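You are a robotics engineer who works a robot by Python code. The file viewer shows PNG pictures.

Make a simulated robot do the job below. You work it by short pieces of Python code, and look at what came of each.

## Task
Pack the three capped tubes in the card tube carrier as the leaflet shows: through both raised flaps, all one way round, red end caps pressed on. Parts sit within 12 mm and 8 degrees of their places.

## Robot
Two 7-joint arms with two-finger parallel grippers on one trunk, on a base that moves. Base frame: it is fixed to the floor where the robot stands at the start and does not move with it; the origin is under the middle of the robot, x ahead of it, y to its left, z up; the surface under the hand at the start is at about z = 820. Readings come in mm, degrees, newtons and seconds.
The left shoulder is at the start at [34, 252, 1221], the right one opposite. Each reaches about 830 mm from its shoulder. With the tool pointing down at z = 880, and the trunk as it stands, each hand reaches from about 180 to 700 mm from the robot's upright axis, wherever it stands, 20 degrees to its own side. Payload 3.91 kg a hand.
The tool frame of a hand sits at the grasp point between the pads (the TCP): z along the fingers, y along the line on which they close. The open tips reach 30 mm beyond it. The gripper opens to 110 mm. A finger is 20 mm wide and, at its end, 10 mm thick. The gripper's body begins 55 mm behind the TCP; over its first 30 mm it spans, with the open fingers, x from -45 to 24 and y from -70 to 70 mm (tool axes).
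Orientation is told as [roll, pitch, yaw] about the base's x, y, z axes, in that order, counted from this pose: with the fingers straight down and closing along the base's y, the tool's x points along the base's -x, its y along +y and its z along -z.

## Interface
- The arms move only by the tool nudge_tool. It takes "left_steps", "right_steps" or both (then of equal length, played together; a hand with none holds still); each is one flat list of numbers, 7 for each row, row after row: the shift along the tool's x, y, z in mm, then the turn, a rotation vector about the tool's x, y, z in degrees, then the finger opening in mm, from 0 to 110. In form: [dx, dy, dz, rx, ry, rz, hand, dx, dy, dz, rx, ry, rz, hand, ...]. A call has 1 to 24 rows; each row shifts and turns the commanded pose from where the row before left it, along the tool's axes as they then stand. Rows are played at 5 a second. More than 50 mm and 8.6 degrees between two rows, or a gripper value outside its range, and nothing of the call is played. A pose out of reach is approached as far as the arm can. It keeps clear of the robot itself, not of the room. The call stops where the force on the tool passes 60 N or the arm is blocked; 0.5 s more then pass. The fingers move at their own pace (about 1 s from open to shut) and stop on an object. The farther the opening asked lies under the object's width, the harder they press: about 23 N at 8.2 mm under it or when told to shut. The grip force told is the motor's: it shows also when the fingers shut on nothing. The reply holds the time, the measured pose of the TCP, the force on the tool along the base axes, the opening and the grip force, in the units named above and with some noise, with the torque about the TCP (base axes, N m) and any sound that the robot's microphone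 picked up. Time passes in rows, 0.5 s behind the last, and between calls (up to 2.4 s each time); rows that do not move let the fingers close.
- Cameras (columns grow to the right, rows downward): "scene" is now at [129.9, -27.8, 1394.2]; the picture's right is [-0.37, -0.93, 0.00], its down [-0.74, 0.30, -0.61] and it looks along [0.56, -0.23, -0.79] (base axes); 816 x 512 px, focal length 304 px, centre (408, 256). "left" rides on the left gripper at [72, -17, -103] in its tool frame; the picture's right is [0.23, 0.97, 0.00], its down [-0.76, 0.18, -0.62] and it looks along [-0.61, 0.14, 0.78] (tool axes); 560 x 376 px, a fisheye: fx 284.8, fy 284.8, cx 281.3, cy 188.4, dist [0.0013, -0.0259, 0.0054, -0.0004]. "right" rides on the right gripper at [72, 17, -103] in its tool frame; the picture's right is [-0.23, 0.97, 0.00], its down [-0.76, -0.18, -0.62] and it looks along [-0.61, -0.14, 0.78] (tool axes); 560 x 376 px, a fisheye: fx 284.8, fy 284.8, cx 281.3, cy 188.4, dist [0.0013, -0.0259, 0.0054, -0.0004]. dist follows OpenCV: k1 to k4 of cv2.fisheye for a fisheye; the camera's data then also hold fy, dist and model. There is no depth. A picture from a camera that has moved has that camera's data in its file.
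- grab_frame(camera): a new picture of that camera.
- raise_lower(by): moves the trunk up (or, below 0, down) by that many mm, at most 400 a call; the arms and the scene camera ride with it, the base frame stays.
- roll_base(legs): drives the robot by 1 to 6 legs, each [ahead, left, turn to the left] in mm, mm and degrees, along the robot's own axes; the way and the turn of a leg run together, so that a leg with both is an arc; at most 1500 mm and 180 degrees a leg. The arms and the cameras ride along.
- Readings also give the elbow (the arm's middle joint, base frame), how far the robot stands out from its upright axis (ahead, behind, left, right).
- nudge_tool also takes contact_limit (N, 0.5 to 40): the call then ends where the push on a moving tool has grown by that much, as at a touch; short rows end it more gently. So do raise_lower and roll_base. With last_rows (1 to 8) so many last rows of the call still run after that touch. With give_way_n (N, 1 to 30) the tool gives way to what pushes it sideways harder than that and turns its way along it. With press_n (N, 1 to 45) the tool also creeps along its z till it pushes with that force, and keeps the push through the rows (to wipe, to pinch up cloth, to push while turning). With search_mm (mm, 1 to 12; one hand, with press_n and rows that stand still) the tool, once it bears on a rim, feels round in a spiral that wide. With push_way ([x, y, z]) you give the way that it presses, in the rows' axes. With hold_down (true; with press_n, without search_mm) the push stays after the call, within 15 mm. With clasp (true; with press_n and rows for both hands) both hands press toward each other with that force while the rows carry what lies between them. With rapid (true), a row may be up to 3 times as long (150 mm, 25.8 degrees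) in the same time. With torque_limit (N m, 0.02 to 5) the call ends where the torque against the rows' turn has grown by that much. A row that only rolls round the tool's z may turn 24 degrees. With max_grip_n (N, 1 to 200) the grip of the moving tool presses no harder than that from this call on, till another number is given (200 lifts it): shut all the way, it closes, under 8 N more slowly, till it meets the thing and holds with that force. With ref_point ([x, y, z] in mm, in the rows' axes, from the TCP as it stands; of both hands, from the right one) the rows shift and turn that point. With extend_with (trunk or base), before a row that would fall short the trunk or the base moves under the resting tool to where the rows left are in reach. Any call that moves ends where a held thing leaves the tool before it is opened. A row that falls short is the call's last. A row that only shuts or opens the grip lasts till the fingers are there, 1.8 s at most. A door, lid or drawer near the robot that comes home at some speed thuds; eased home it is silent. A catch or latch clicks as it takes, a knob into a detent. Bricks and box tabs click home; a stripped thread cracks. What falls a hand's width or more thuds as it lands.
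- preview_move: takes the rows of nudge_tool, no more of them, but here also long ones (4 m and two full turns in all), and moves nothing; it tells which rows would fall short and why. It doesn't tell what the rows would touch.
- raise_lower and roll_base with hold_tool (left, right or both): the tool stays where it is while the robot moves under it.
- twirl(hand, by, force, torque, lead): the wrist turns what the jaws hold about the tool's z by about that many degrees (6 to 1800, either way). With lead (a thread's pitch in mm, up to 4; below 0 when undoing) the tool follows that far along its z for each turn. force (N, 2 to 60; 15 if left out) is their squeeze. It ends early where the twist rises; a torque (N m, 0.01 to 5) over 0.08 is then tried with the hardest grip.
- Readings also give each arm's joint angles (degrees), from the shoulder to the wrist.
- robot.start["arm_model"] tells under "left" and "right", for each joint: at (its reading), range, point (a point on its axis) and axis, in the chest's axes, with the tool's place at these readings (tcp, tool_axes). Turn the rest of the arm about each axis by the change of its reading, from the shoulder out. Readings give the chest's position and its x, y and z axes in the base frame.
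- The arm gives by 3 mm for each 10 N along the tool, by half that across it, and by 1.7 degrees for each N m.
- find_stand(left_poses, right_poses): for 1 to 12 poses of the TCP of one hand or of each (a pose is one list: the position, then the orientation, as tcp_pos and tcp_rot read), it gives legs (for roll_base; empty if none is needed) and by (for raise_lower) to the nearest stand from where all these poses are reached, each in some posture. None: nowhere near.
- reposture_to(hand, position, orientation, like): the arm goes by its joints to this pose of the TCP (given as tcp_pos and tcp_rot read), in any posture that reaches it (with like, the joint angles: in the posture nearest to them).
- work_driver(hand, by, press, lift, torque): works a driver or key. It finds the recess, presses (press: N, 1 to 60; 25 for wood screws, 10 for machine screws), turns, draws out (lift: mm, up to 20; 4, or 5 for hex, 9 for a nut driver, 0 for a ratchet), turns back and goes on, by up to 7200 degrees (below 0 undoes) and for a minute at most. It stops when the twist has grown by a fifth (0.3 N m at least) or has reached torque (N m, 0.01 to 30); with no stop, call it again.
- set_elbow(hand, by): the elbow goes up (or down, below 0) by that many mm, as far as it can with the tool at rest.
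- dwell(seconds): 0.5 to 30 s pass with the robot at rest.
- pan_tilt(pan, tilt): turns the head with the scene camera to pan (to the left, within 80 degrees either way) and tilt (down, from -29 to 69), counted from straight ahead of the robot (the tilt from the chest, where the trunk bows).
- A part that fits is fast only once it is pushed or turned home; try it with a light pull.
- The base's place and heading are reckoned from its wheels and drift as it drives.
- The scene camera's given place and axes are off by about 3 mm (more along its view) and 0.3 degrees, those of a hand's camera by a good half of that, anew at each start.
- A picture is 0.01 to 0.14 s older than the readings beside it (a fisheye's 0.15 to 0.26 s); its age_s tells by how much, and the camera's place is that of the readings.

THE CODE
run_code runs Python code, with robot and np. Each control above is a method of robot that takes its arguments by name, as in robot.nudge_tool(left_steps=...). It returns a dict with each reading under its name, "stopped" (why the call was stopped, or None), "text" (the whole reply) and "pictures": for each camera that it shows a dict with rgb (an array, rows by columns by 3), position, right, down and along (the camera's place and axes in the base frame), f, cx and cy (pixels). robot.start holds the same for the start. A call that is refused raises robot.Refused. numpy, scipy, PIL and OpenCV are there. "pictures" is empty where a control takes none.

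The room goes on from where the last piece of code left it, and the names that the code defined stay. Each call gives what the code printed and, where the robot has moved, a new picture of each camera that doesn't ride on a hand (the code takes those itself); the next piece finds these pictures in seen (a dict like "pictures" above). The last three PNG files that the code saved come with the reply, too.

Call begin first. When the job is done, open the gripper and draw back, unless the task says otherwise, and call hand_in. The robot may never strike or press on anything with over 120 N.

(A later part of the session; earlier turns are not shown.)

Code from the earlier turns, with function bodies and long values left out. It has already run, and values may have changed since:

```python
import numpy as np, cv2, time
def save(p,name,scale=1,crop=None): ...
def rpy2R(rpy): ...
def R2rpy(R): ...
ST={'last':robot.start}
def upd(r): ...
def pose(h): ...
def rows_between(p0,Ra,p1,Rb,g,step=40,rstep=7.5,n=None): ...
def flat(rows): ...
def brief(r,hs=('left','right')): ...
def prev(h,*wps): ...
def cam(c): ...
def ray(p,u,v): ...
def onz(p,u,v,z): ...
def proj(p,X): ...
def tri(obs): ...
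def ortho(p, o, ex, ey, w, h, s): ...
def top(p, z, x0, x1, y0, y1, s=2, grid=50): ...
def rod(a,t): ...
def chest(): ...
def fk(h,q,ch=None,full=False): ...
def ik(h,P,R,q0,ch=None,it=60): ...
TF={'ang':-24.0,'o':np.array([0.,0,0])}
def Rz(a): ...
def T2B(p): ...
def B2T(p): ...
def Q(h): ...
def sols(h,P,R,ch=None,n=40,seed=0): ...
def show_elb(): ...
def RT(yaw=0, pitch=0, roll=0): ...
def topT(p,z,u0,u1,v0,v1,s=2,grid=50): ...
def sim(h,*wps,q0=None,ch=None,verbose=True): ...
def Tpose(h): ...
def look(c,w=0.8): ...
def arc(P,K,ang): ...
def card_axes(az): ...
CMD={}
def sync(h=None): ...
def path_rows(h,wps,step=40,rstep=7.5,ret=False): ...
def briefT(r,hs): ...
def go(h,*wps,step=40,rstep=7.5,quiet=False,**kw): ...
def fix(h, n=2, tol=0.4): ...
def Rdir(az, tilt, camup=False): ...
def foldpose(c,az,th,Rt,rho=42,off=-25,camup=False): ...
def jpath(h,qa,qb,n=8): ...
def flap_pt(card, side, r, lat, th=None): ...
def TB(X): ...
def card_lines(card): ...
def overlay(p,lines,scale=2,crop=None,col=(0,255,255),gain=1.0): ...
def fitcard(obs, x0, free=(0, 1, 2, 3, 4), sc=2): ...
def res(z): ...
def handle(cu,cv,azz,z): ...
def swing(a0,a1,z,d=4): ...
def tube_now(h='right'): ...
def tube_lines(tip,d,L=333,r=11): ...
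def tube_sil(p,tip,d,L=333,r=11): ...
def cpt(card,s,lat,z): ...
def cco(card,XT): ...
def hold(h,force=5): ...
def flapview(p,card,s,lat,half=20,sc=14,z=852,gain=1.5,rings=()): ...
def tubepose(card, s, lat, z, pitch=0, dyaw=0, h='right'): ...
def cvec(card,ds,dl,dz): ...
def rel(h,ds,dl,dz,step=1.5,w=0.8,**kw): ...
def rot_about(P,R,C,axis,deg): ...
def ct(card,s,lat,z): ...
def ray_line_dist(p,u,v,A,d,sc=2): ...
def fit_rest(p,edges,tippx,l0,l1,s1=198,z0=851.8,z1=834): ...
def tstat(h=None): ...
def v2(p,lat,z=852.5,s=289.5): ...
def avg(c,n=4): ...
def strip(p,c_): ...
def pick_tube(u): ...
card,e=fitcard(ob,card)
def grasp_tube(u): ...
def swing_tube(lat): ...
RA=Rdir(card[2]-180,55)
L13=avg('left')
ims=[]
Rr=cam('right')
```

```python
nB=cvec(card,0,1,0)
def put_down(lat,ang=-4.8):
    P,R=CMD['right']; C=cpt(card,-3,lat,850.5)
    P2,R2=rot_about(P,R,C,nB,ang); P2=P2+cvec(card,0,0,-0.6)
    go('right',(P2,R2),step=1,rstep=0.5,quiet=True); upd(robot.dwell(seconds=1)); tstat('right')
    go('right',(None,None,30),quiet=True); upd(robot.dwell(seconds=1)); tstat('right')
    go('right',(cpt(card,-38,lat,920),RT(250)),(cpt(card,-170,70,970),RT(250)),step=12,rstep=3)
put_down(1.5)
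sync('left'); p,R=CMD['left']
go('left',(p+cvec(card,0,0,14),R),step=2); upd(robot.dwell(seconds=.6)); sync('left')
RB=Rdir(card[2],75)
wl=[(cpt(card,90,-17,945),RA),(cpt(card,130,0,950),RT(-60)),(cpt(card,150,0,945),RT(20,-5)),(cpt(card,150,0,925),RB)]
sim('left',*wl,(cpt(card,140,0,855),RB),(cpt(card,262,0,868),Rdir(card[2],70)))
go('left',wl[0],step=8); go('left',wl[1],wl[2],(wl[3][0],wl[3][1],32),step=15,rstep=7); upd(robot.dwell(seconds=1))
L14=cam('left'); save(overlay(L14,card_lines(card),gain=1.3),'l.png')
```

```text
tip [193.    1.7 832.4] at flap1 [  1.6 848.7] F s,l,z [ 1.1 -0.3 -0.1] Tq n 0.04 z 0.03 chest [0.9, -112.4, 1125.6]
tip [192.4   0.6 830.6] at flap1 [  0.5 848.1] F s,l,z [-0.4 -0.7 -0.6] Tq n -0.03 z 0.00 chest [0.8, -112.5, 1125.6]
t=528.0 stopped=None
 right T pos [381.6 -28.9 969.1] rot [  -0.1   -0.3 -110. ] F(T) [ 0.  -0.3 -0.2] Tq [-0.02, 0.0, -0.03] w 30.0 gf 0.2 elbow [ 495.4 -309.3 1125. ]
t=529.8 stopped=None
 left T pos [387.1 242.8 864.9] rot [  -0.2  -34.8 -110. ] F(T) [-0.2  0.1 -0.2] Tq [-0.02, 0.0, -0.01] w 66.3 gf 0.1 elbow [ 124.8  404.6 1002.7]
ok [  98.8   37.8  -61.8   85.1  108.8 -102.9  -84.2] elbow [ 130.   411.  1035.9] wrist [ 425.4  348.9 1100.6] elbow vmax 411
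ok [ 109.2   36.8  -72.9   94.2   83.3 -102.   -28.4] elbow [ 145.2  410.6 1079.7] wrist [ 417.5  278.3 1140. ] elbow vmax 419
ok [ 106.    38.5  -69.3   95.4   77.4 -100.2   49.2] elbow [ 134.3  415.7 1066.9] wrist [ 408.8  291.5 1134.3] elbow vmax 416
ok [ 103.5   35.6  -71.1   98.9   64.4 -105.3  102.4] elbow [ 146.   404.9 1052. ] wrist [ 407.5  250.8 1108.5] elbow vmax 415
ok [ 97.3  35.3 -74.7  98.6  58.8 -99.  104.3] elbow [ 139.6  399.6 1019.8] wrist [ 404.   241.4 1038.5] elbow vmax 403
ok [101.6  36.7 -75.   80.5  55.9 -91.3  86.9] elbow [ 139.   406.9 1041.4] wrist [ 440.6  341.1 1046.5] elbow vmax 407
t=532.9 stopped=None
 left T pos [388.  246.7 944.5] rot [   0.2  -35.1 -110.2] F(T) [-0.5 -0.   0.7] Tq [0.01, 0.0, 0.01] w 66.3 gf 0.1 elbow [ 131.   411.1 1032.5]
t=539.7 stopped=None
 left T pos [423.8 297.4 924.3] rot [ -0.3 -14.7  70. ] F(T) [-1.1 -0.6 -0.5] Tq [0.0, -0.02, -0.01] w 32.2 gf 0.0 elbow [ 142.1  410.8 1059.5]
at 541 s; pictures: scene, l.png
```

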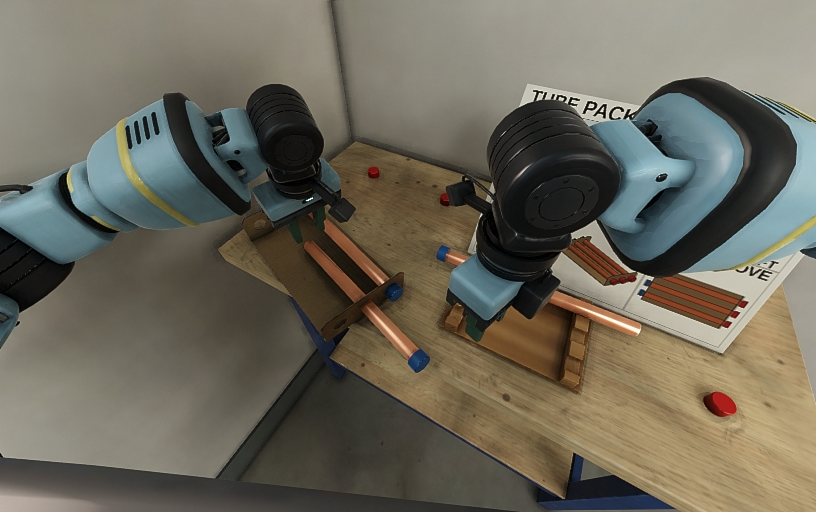

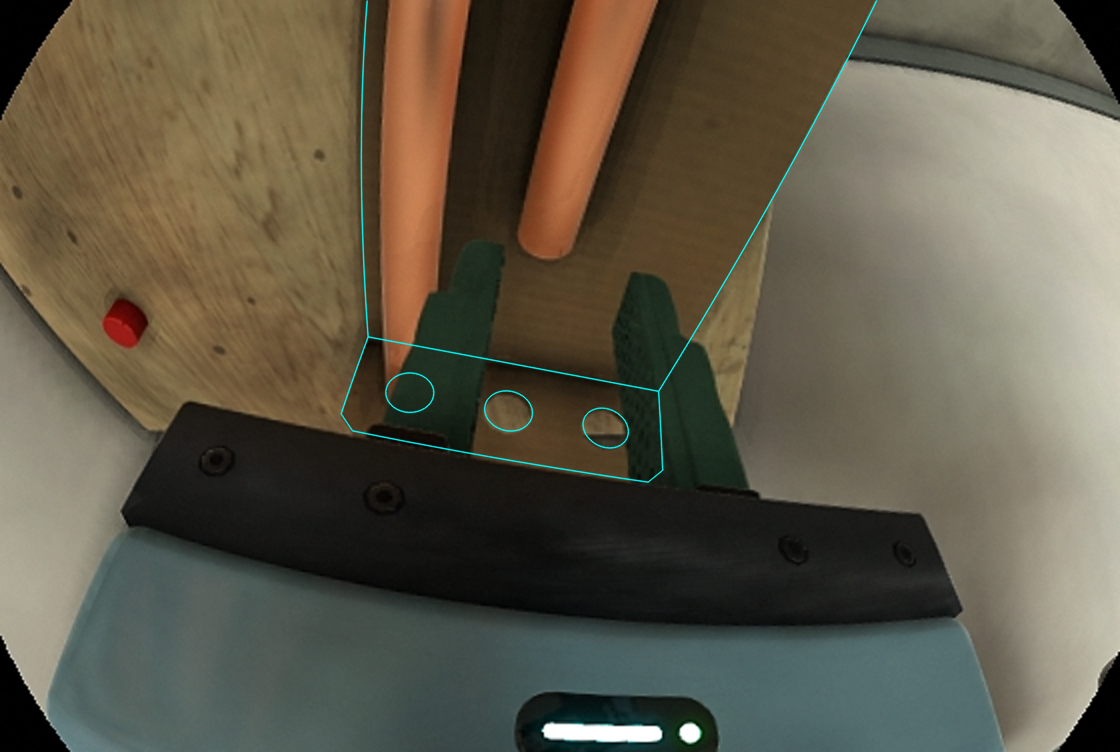

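```python
x,e,(B,d)=fit_rest(L14,[(574,2),(518,232),(658,2),(573,244)],(547,260),0,0,z0=850.8); print(x,e)
def take_nose(x,B,d,lead=57):
    s=x[2]-lead; lat=x[1]
    go('left',(cpt(card,s,lat,885),RB),step=6,quiet=True); upd(robot.dwell(seconds=.6))
    go('left',(cpt(card,s,lat,862),RB),step=2,contact_limit=3,quiet=True); upd(robot.dwell(seconds=.6)); print(cco(card,Tpose('left')[0]))
    go('left',(cpt(card,s,lat,856.5),RB),step=1,contact_limit=3,quiet=True); upd(robot.dwell(seconds=.6)); print(cco(card,Tpose('left')[0]))
    La=cam('left'); save(overlay(La,card_lines(card)+tube_sil(La,B,d),gain=1.3),'l0.png')
    go('left',(None,None,0),quiet=True); upd(robot.dwell(seconds=1)); briefT(ST['last'],('left',))
    La=cam('left'); save(overlay(La,card_lines(card)+tube_sil(La,B,d),gain=1.3),'l.png')
    pL,RL=CMD['left']
    return {'tip':RL.T@(T2B(B)-pL),'d':RL.T@(Rz(TF['ang'])@d)}
TUBE=take_nose(x,B,d); HAND='left'; print(TUBE); tstat()
```

```text
[  1.3   1.9 194.6] [ 0.1 -0.1  0.1 -0.1 -0. ]
[139.2   2.7 861.8]
[138.5   1.2 854.4]
t=550.1 stopped=None
 left T pos [421.5 285.8 854.4] rot [ -0.2 -14.7  69.8] F(T) [-0.4  0.2  0.2] Tq [-0.02, 0.04, -0.09] w 21.0 gf 22.9 elbow [ 142.4  401.1 1032. ]
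{'tip': array([-49.2,  -0. ,  36.5]), 'd': array([-0.9, -0. ,  0.3])}
tip [195.4   1.2 831.6] at flap1 [  0.3 849.5] F s,l,z [ 0.1 -0.5  0.2] Tq n -0.04 z -0.09 chest [1.9, -113.6, 1126.0]
at 550 s; pictures: scene, l0.png, l.png
```

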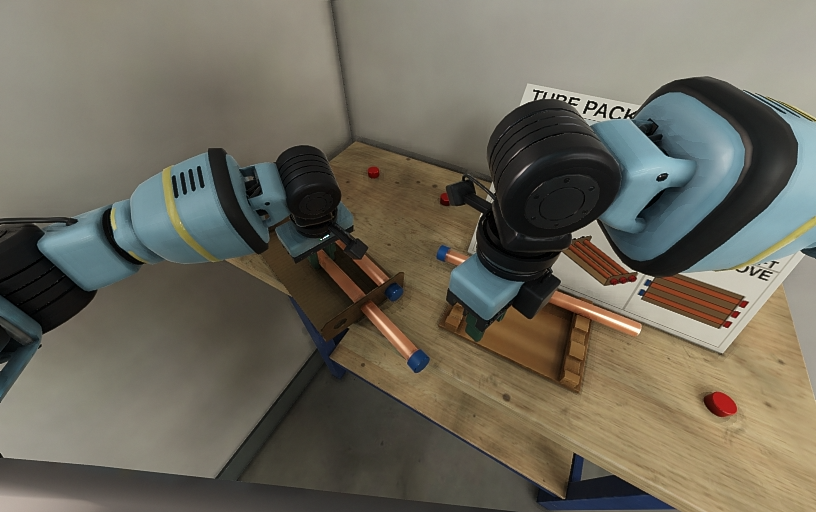

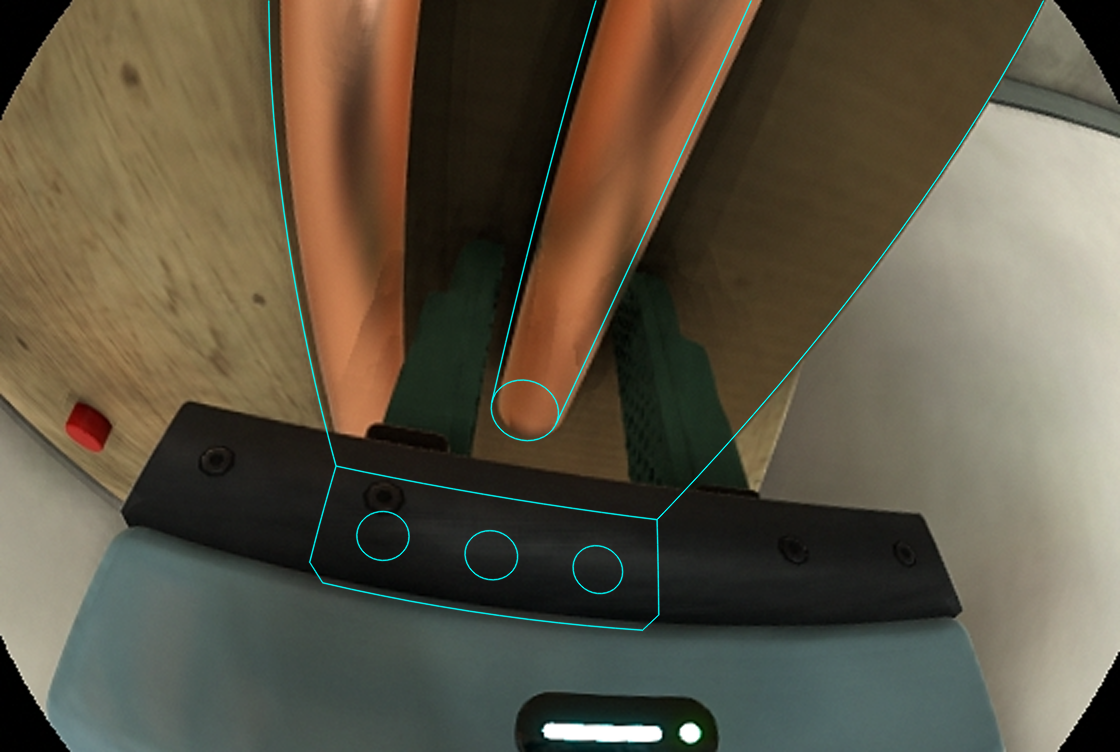

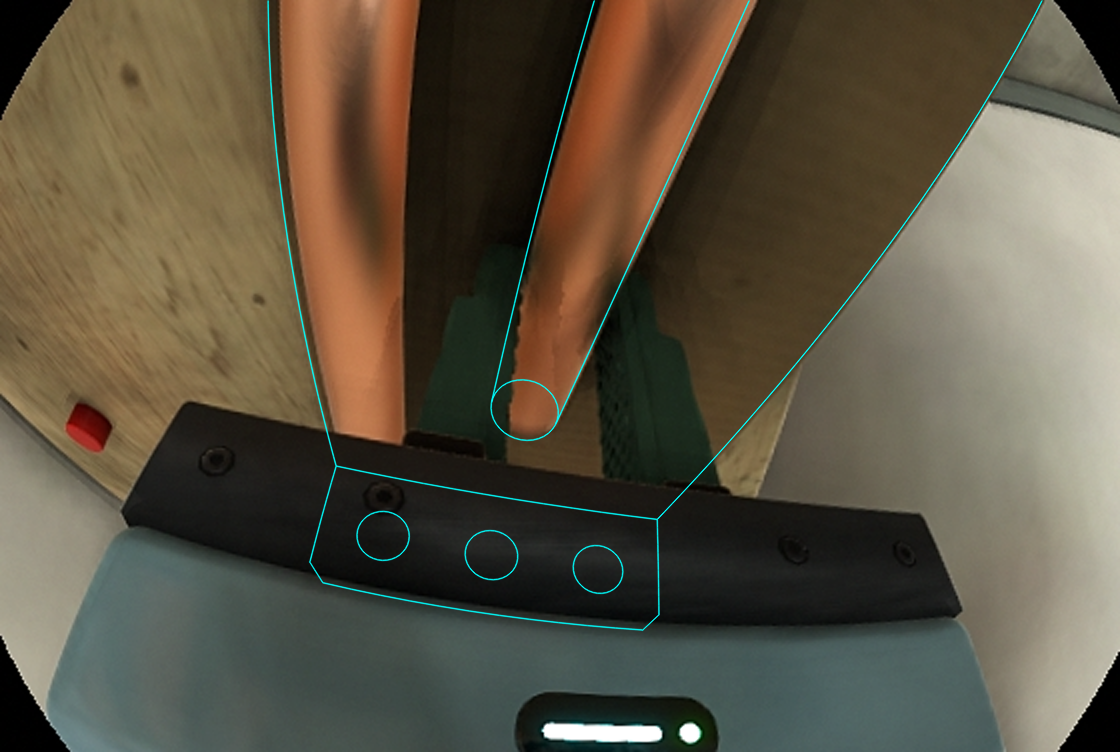

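```python
def lift_nose(x,lat2,dz=17.2):
    P,R=CMD['left']; C=cpt(card,-3,x[0],850.8); ang=np.degrees(np.arcsin(dz/(x[2]+3)))
    P2,R2=rot_about(P,R,C,nB,ang); yaw=-np.degrees((lat2-x[0])/294-(x[1]-x[0])/(x[2]+3)); P2,R2=rot_about(P2,R2,C,[0,0,1],yaw)
    go('left',(P2,R2),step=1.5,rstep=0.6,quiet=True); upd(robot.dwell(seconds=1.5)); tstat()
    return (lat2-x[0])/294
slope=lift_nose(x,0.7)
for k in (25,30,30):
    r=rel('left',k,k*slope,0,step=2,contact_limit=3); tstat()
La=avg('left')
def zoomtip(p): return np.hstack([overlay(p,[],gain=1.8,scale=10,crop=(240,175,305,240)),overlay(p,card_lines(card)+tube_sil(p,*tube_now('left')),gain=1.8,scale=10,crop=(240,175,305,240))])
save(zoomtip(La),'f.png'); save(overlay(La,card_lines(card)+tube_sil(La,*tube_now('left')),gain=1.3),'l.png')
```

```text
tip [195.4   0.2 848. ] at flap1 [ -0.3 849.9] F s,l,z [-0.1  0.1 -0.1] Tq n -0.01 z 0.05 chest [2.0, -113.7, 1126.0]
tip [220.1   2.4 848. ] at flap1 [  1.9 850.1] F s,l,z [ 0.6 -0.4  0.4] Tq n -0.06 z -0.04 chest [2.0, -113.6, 1126.0]
tip [251.2   0.4 848.9] at flap1 [  0.2 849.5] F s,l,z [ 0.6 -0.7 -0.4] Tq n 0.06 z 0.00 chest [1.1, -114.0, 1126.3]
tip [281.6   1.7 849.1] at flap1 [  1.  850.3] F s,l,z [ 0.1  0.6 -1. ] Tq n 0.09 z -0.04 chest [1.1, -114.0, 1126.3]
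at 566 s; pictures: scene, f.png, l.png
```

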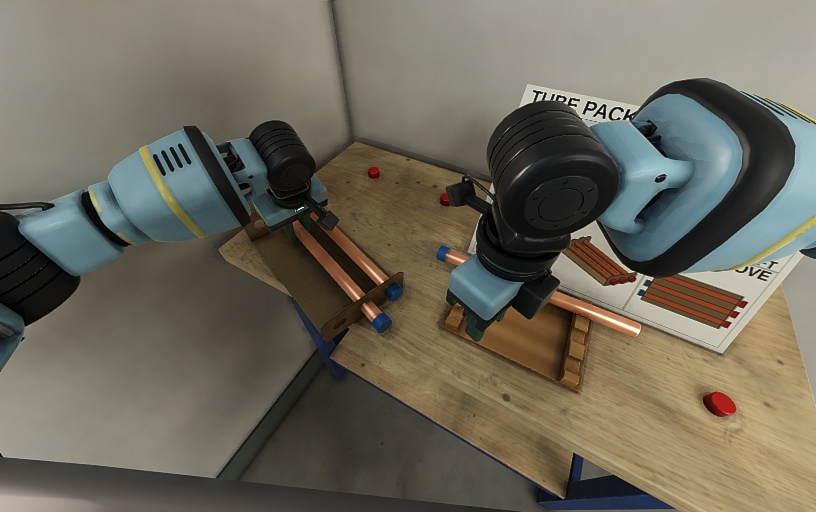

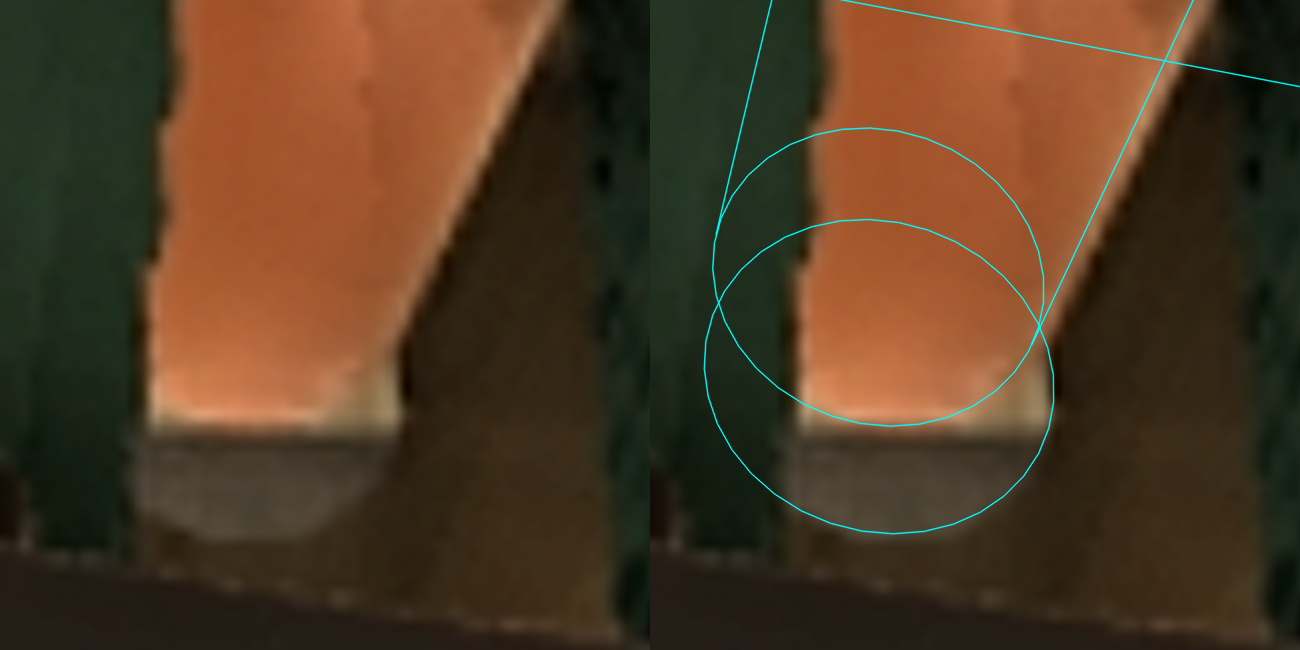

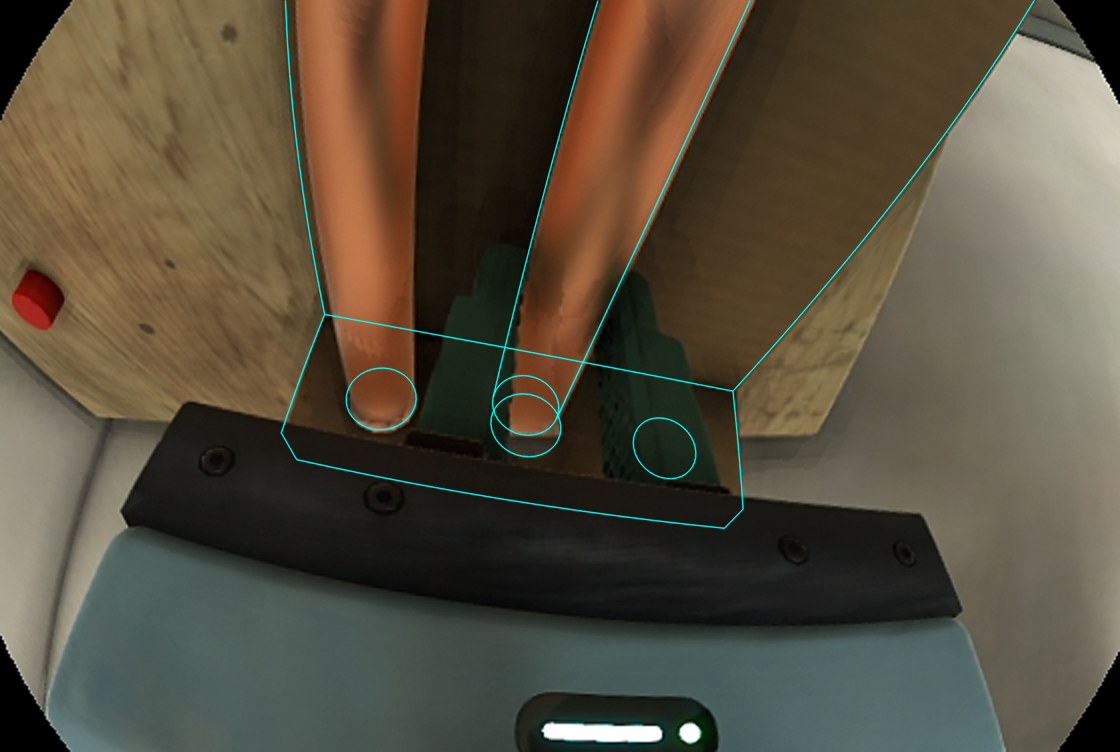

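```python
def tipstrip(p): return np.vstack([overlay(p,[],gain=1.8,scale=7,crop=(240,180,305,240)),overlay(p,card_lines(card),gain=1.8,scale=7,crop=(160,170,225,230))])
ims=[]
for k in ((4,-0.8,0.3),(3,0,0),(3,0,0)):
    r=rel('left',*k,step=0.7); tstat(); Lb=avg('left',2); ims.append(tipstrip(Lb))
save(np.hstack(ims),'f.png')
```

```text
tip [285.3   0.6 850.6] at flap1 [  0.4 851.3] F s,l,z [-0.3 -0.5 -2.2] Tq n 0.13 z 0.01 chest [1.1, -114.0, 1126.3]
tip [288.7   0.7 850.3] at flap1 [  0.5 849.9] F s,l,z [ 0.4  0.1 -2.2] Tq n 0.14 z 0.02 chest [1.2, -114.0, 1126.3]
tip [290.5  -0.4 849.2] at flap1 [ -1.1 849.9] F s,l,z [-0.5 -0.1 -1.6] Tq n 0.17 z -0.04 chest [1.1, -114.0, 1126.3]
at 573 s; pictures: scene, f.png
```

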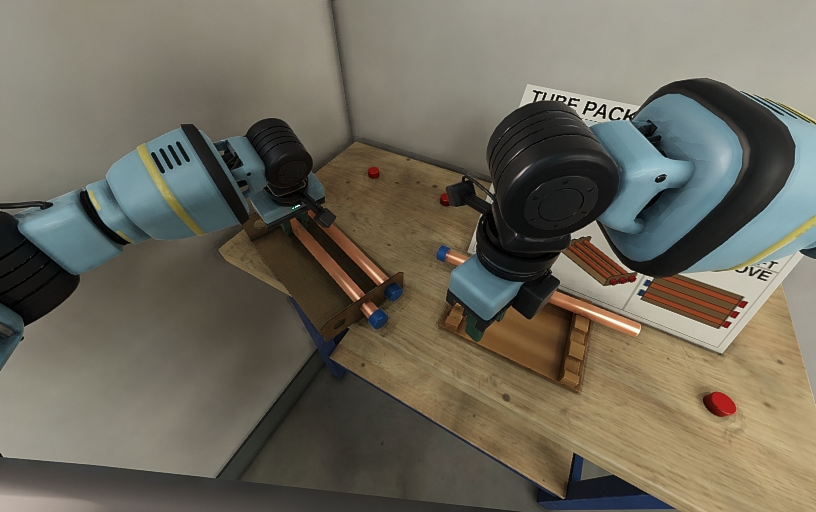

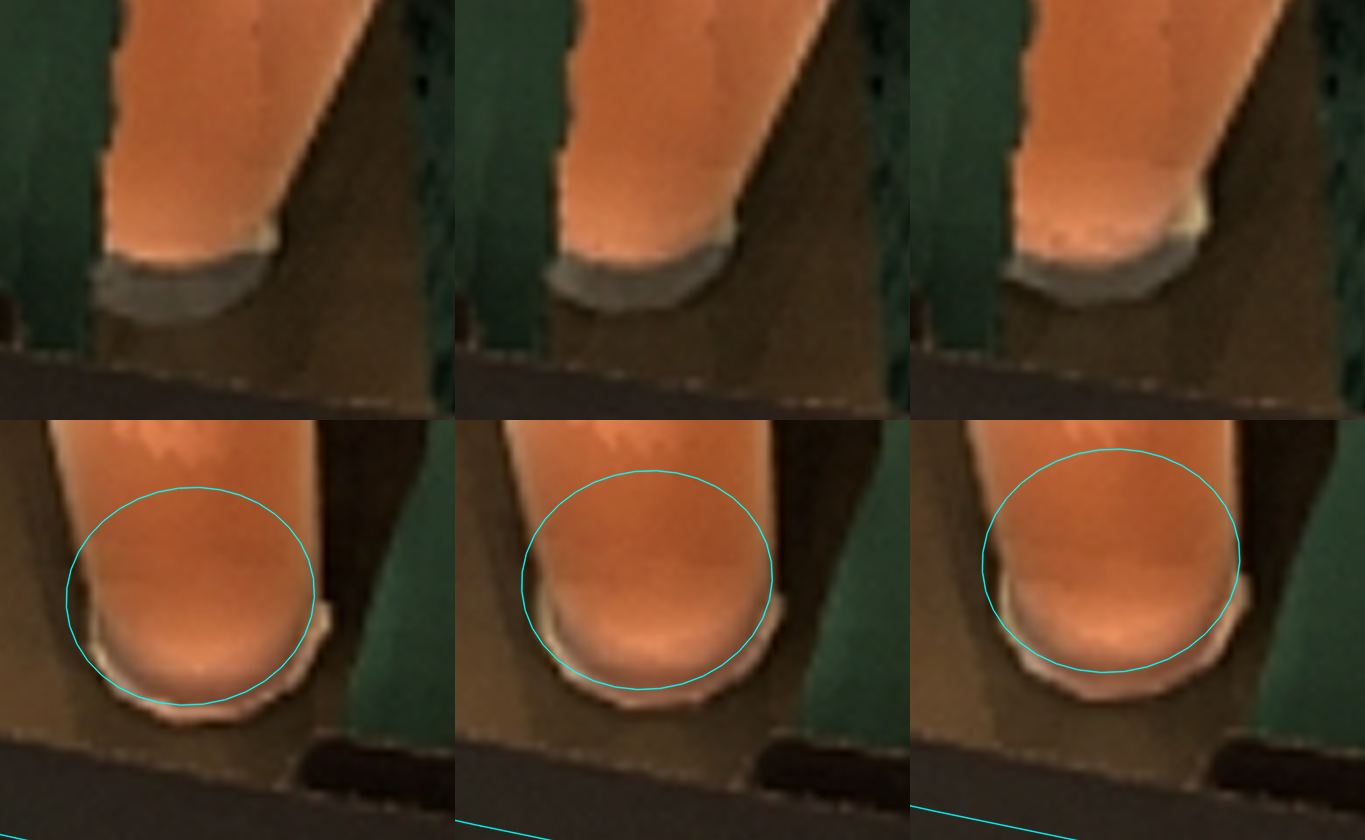

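```python
def nose(dl,dz,lat,L=290):
    P,R=CMD['left']; C=cpt(card,-3,lat,851)
    P2,R2=rot_about(P,R,C,nB,np.degrees(dz/L)); P2,R2=rot_about(P2,R2,C,[0,0,1],-np.degrees(dl/L))
    go('left',(P2,R2),step=0.6,rstep=0.2,quiet=True); upd(robot.dwell(seconds=.8))
ims=[]
rel('left',-2,0,0,step=0.7); nose(0,2.0,1); tstat(); ims.append(tipstrip(avg('left',2)))
for k in ((3,0,0),(3,0,0)):
    r=rel('left',*k,step=0.7); tstat(); Lb=avg('left',2); ims.append(tipstrip(Lb))
save(np.hstack(ims),'f.png')
```

```text
tip [290.3   0.5 851.6] at flap1 [  0.3 849.2] F s,l,z [ 0.6  0.6 -2.3] Tq n 0.18 z 0.04 chest [1.1, -114.0, 1126.3]
tip [293.8   0.3 851.2] at flap1 [  0.  848.8] F s,l,z [-0.2 -0.1 -1.9] Tq n 0.19 z 0.00 chest [1.1, -114.0, 1126.3]
tip [295.5   0.8 852.6] at flap1 [  0.6 851.2] F s,l,z [-0.3  0.7 -2.3] Tq n 0.13 z 0.00 chest [1.2, -114.0, 1126.3]
at 580 s; pictures: scene, f.png
```

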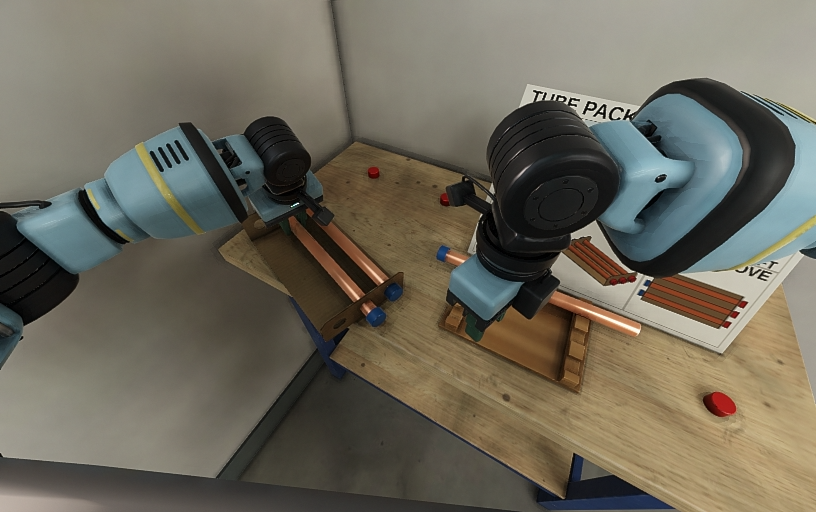

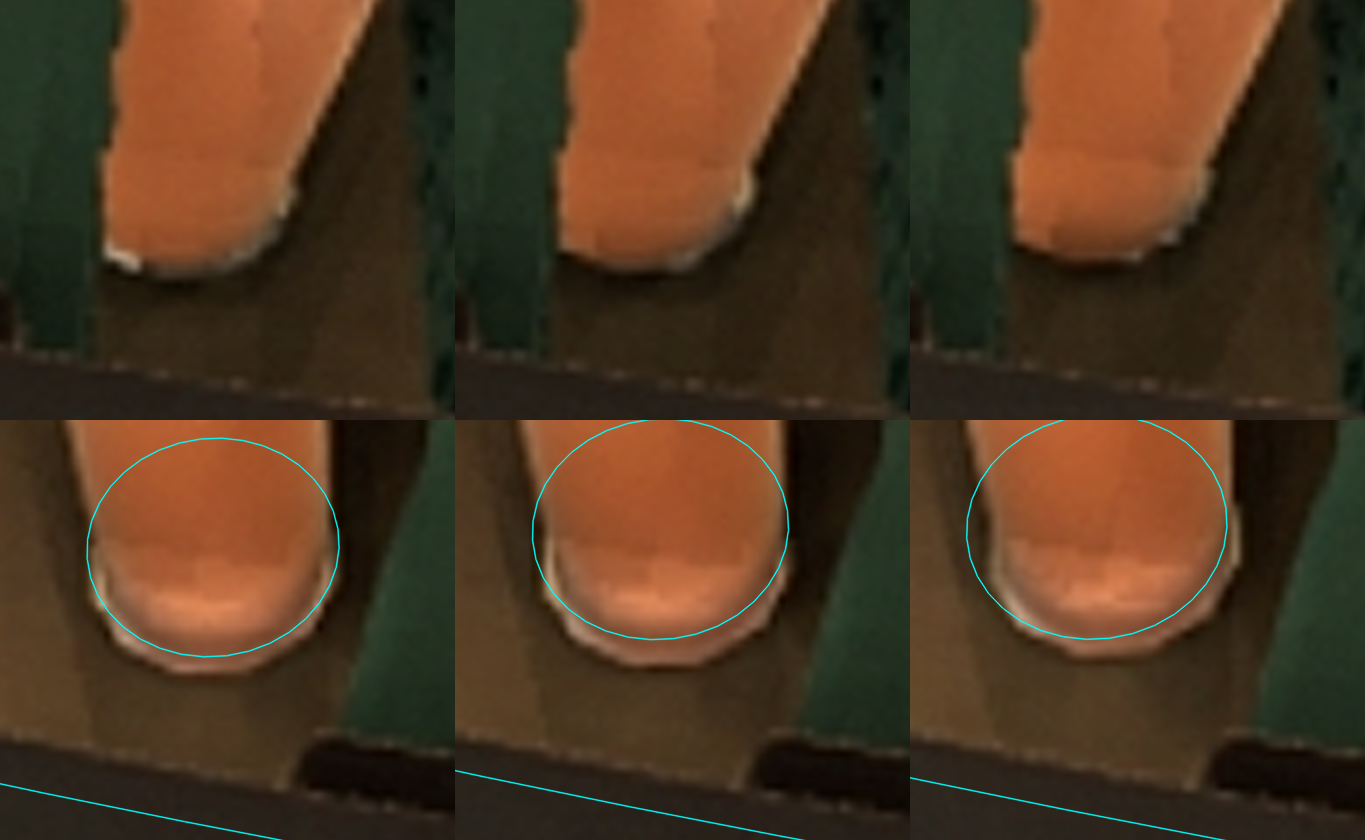

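```python
ims=[]
for k in ((3,0,-0.3),(3,0,0),(4,0,0)):
    r=rel('left',*k,step=0.7,contact_limit=3); tstat(); Lb=avg('left',2); ims.append(tipstrip(Lb))
save(np.hstack(ims),'f.png')
Sb=cam('scene'); save(overlay(Sb,card_lines(card),scale=5,crop=(220,180,470,370)),'s.png')
```

```text
tip [297.5   0.5 851.3] at flap1 [  0.2 850.4] F s,l,z [-0.3 -0.3 -2.1] Tq n 0.04 z 0.06 chest [1.1, -114.0, 1126.3]
tip [301.7   0.4 850.7] at flap1 [  0.2 849.8] F s,l,z [ 0.2  1.2 -3.3] Tq n 0.12 z 0.01 chest [1.2, -114.0, 1126.3]
tip [304.2   1.3 852. ] at flap1 [  0.7 851.1] F s,l,z [-1.2 -0.2 -3.5] Tq n 0.13 z -0.02 chest [1.2, -114.0, 1126.3]
at 587 s; pictures: scene, f.png, s.png
```

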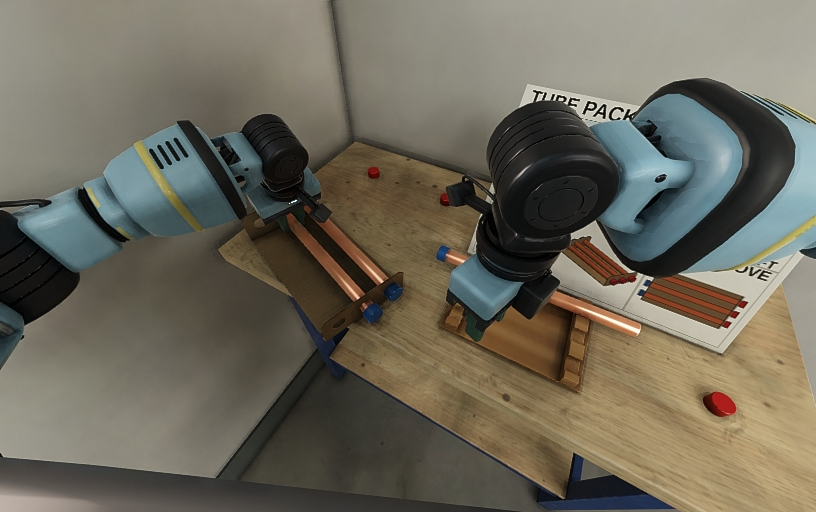

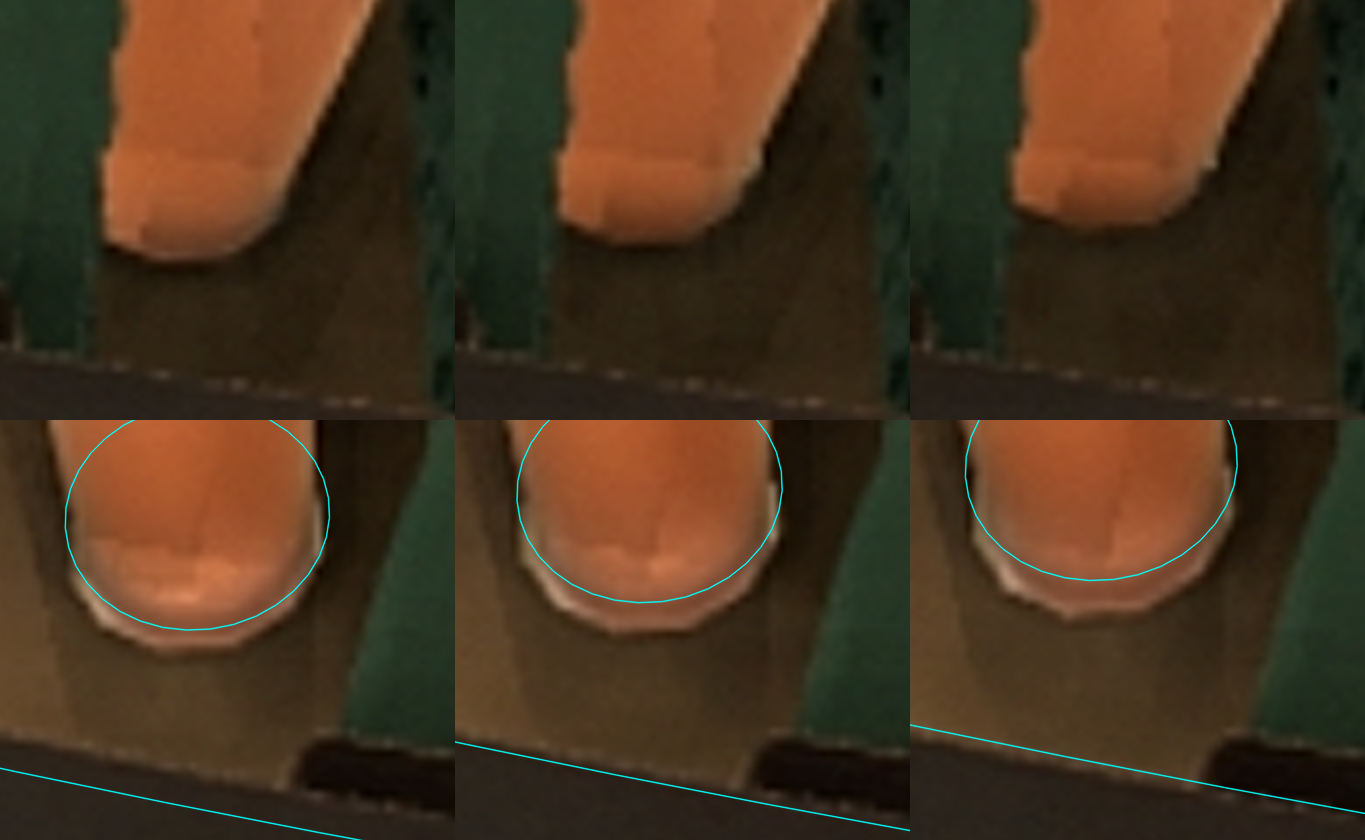

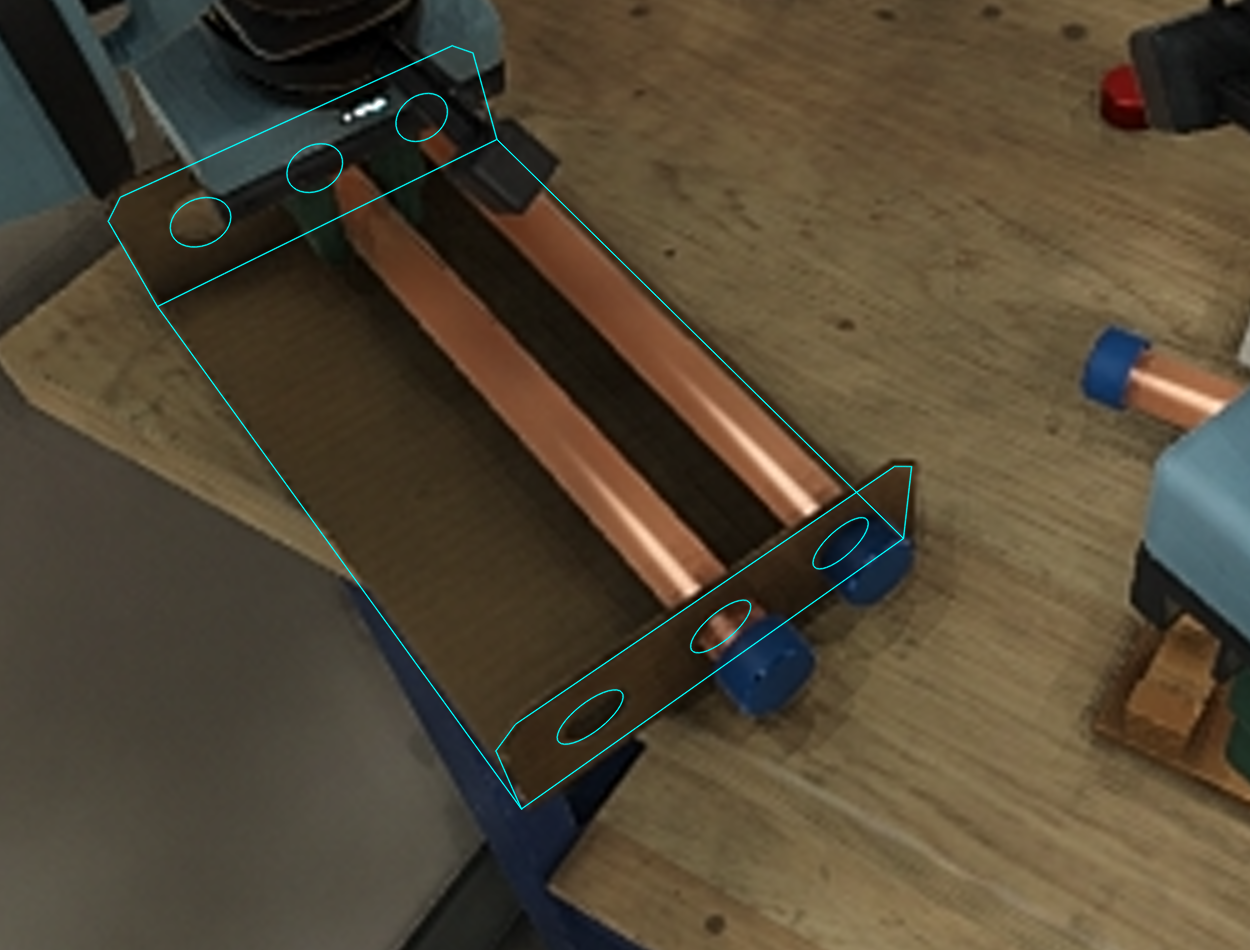

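```python
for k in ((1,0,-1.0),(4,0,0),(4,0,0)):
    r=rel('left',*k,step=0.7,contact_limit=3); tstat()
Sb=cam('scene'); save(overlay(Sb,card_lines(card),scale=5,crop=(220,180,470,370)),'s.png')
rel('left',0,0,-0.5,step=0.5); go('left',(None,None,31)); upd(robot.dwell(seconds=.5))
p,R=CMD['left']; go('left',(p-R[:,2]*75,R),step=6)
go('left',(cpt(card,170,15,945),RT(20)),(cpt(card,145,10,945),RT(-20)),step=15); 
L15=look('left',1); save(overlay(L15,card_lines(card),gain=1.3),'l.png')
```

```text
tip [306.9  -0.  848.9] at flap1 [ -0.3 848.5] F s,l,z [0.3 0.6 0.6] Tq n 0.02 z 0.02 chest [1.1, -114.0, 1126.3]
tip [309.8   0.4 849.7] at flap1 [  0.1 849.3] F s,l,z [ 0.1  0.5 -0.9] Tq n 0.00 z 0.00 chest [1.1, -114.0, 1126.3]
tip [315.6   0.4 850.9] at flap1 [  0.7 849.9] F s,l,z [-0.2 -0.2 -1.1] Tq n 0.07 z 0.00 chest [1.2, -114.0, 1126.3]
t=595.1 stopped=None
 left T pos [460.2 395.9 867.6] rot [ -0.1 -20.   69.9] F(T) [-0.5 -0.2  0.9] Tq [0.01, -0.03, -0.02] w 31.2 gf 0.0 elbow [ 138.   408.3 1048.7]
t=598.6 stopped=None
 left T pos [452.  371.5 939.4] rot [ -0.1 -20.   69.9] F(T) [-0.1 -0.1  0. ] Tq [0.01, 0.05, -0.01] w 31.2 gf 0.1 elbow [ 138.7  413.9 1073.9]
t=601.8 stopped=None
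 left T pos [431.3 289.8 945.9] rot [ -0.2   0.  -20.2] F(T) [-0.5  0.4  0. ] Tq [0.02, -0.04, 0.0] w 31.2 gf 0.1 elbow [ 150.4  411.  1083.8]
at 603 s; pictures: scene, s.png, l.png
```

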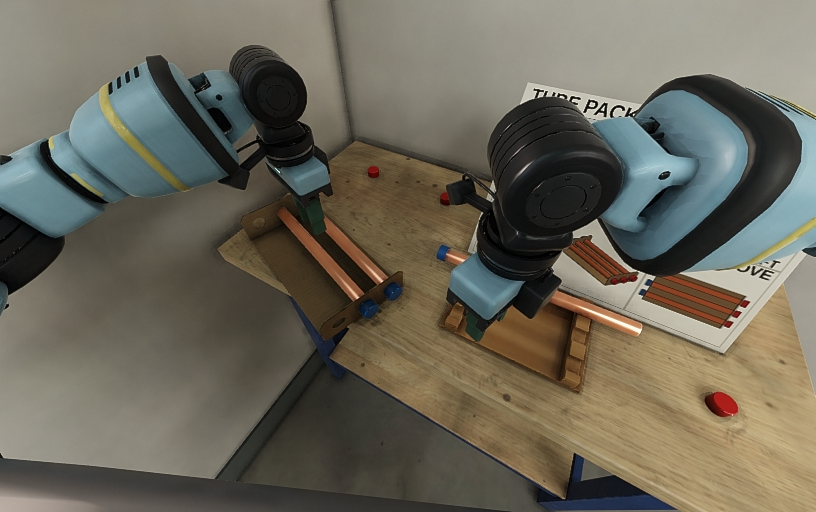

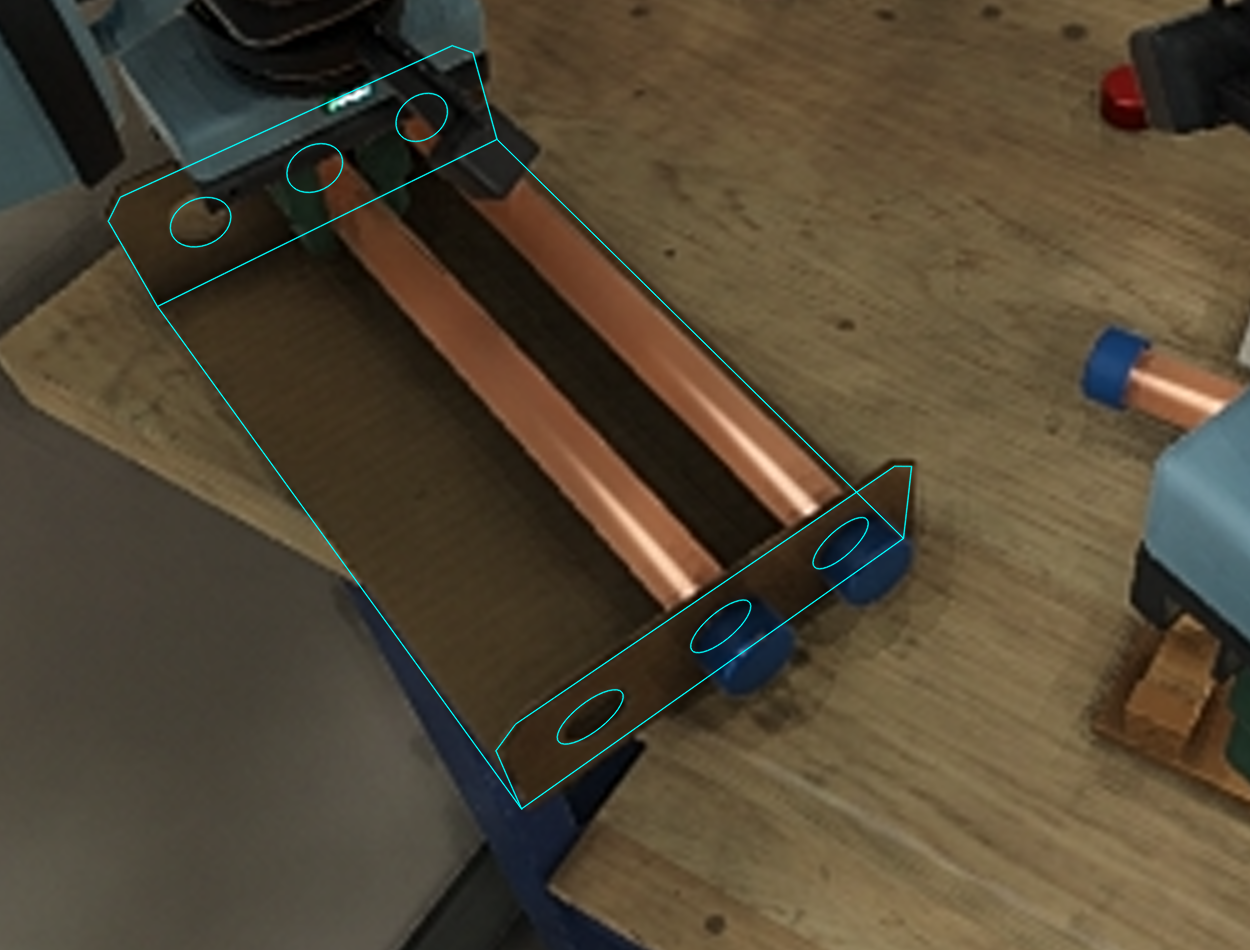

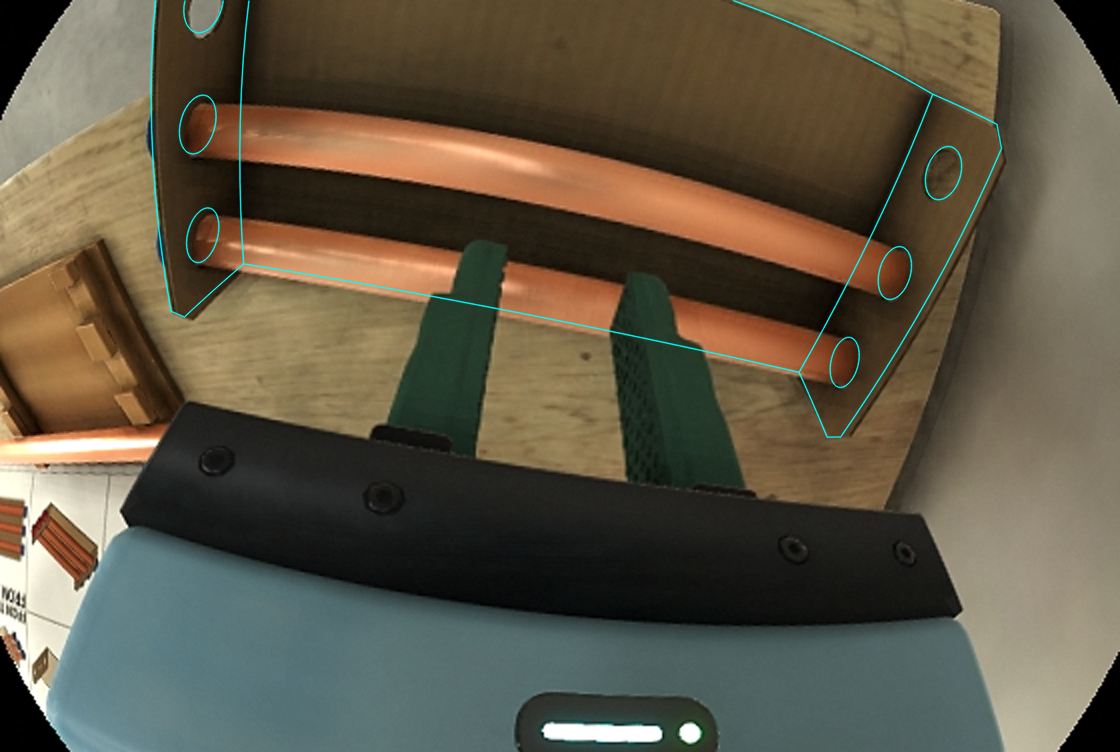

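```python
RA=Rdir(card[2]-180,55)
wl=[(cpt(card,115,-30,945),RT(-65,-10),66),(cpt(card,87,-66,930),RA),(cpt(card,87,-66,865),RA)]
sim('left',*wl)
sim('left',(cpt(card,150,-50,925),RB),(cpt(card,138,-50,856),RB),(cpt(card,262,-50,868),Rdir(card[2],70)))
Rk=pick_tube(535); briefT(ST['last'],('right',)); save(topT(Rk,850,470,610,-120,60,6,20),'t.png')
```

```text
ok [106.2  46.  -70.3 103.5  89.5 -93.9 -32.9] elbow [  97.8  435.5 1069.8] wrist [ 370.3  304.4 1132.1] elbow vmax 435
ok [ 97.6  47.4 -64.8  95.  112.  -98.9 -84.8] elbow [  82.2  435.7 1037.9] wrist [ 378.3  363.  1085.6] elbow vmax 440
ok [ 91.9  46.8 -67.4  92.8 107.2 -93.9 -90. ] elbow [  77.2  430.2 1012.8] wrist [ 378.3  363.  1020.6] elbow vmax 433
ok [ 104.4   44.7  -72.7  108.9   67.9 -104.1  104.7] elbow [ 103.1  431.3 1059.5] wrist [ 360.5  268.1 1108.5] elbow vmax 431
ok [ 97.9  44.2 -76.7 109.1  61.2 -98.  107.1] elbow [  98.5  426.2 1028.9] wrist [ 356.4  256.8 1039.5] elbow vmax 429
ok [101.7  46.  -76.7  90.9  58.3 -90.7  88.9] elbow [  94.1  432.9 1046.9] wrist [ 393.7  358.4 1046.5] elbow vmax 433
t=610.1 stopped=None
 right T pos [535.  -16.9 898.6] rot [ 0.8  0.2 90.8] F(T) [-0.6  0.1  0.4] Tq [-0.01, 0.03, -0.01] w 34.1 gf 0.1 elbow [ 499.2 -325.2 1100.3]
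at 610 s; pictures: scene, t.png
```

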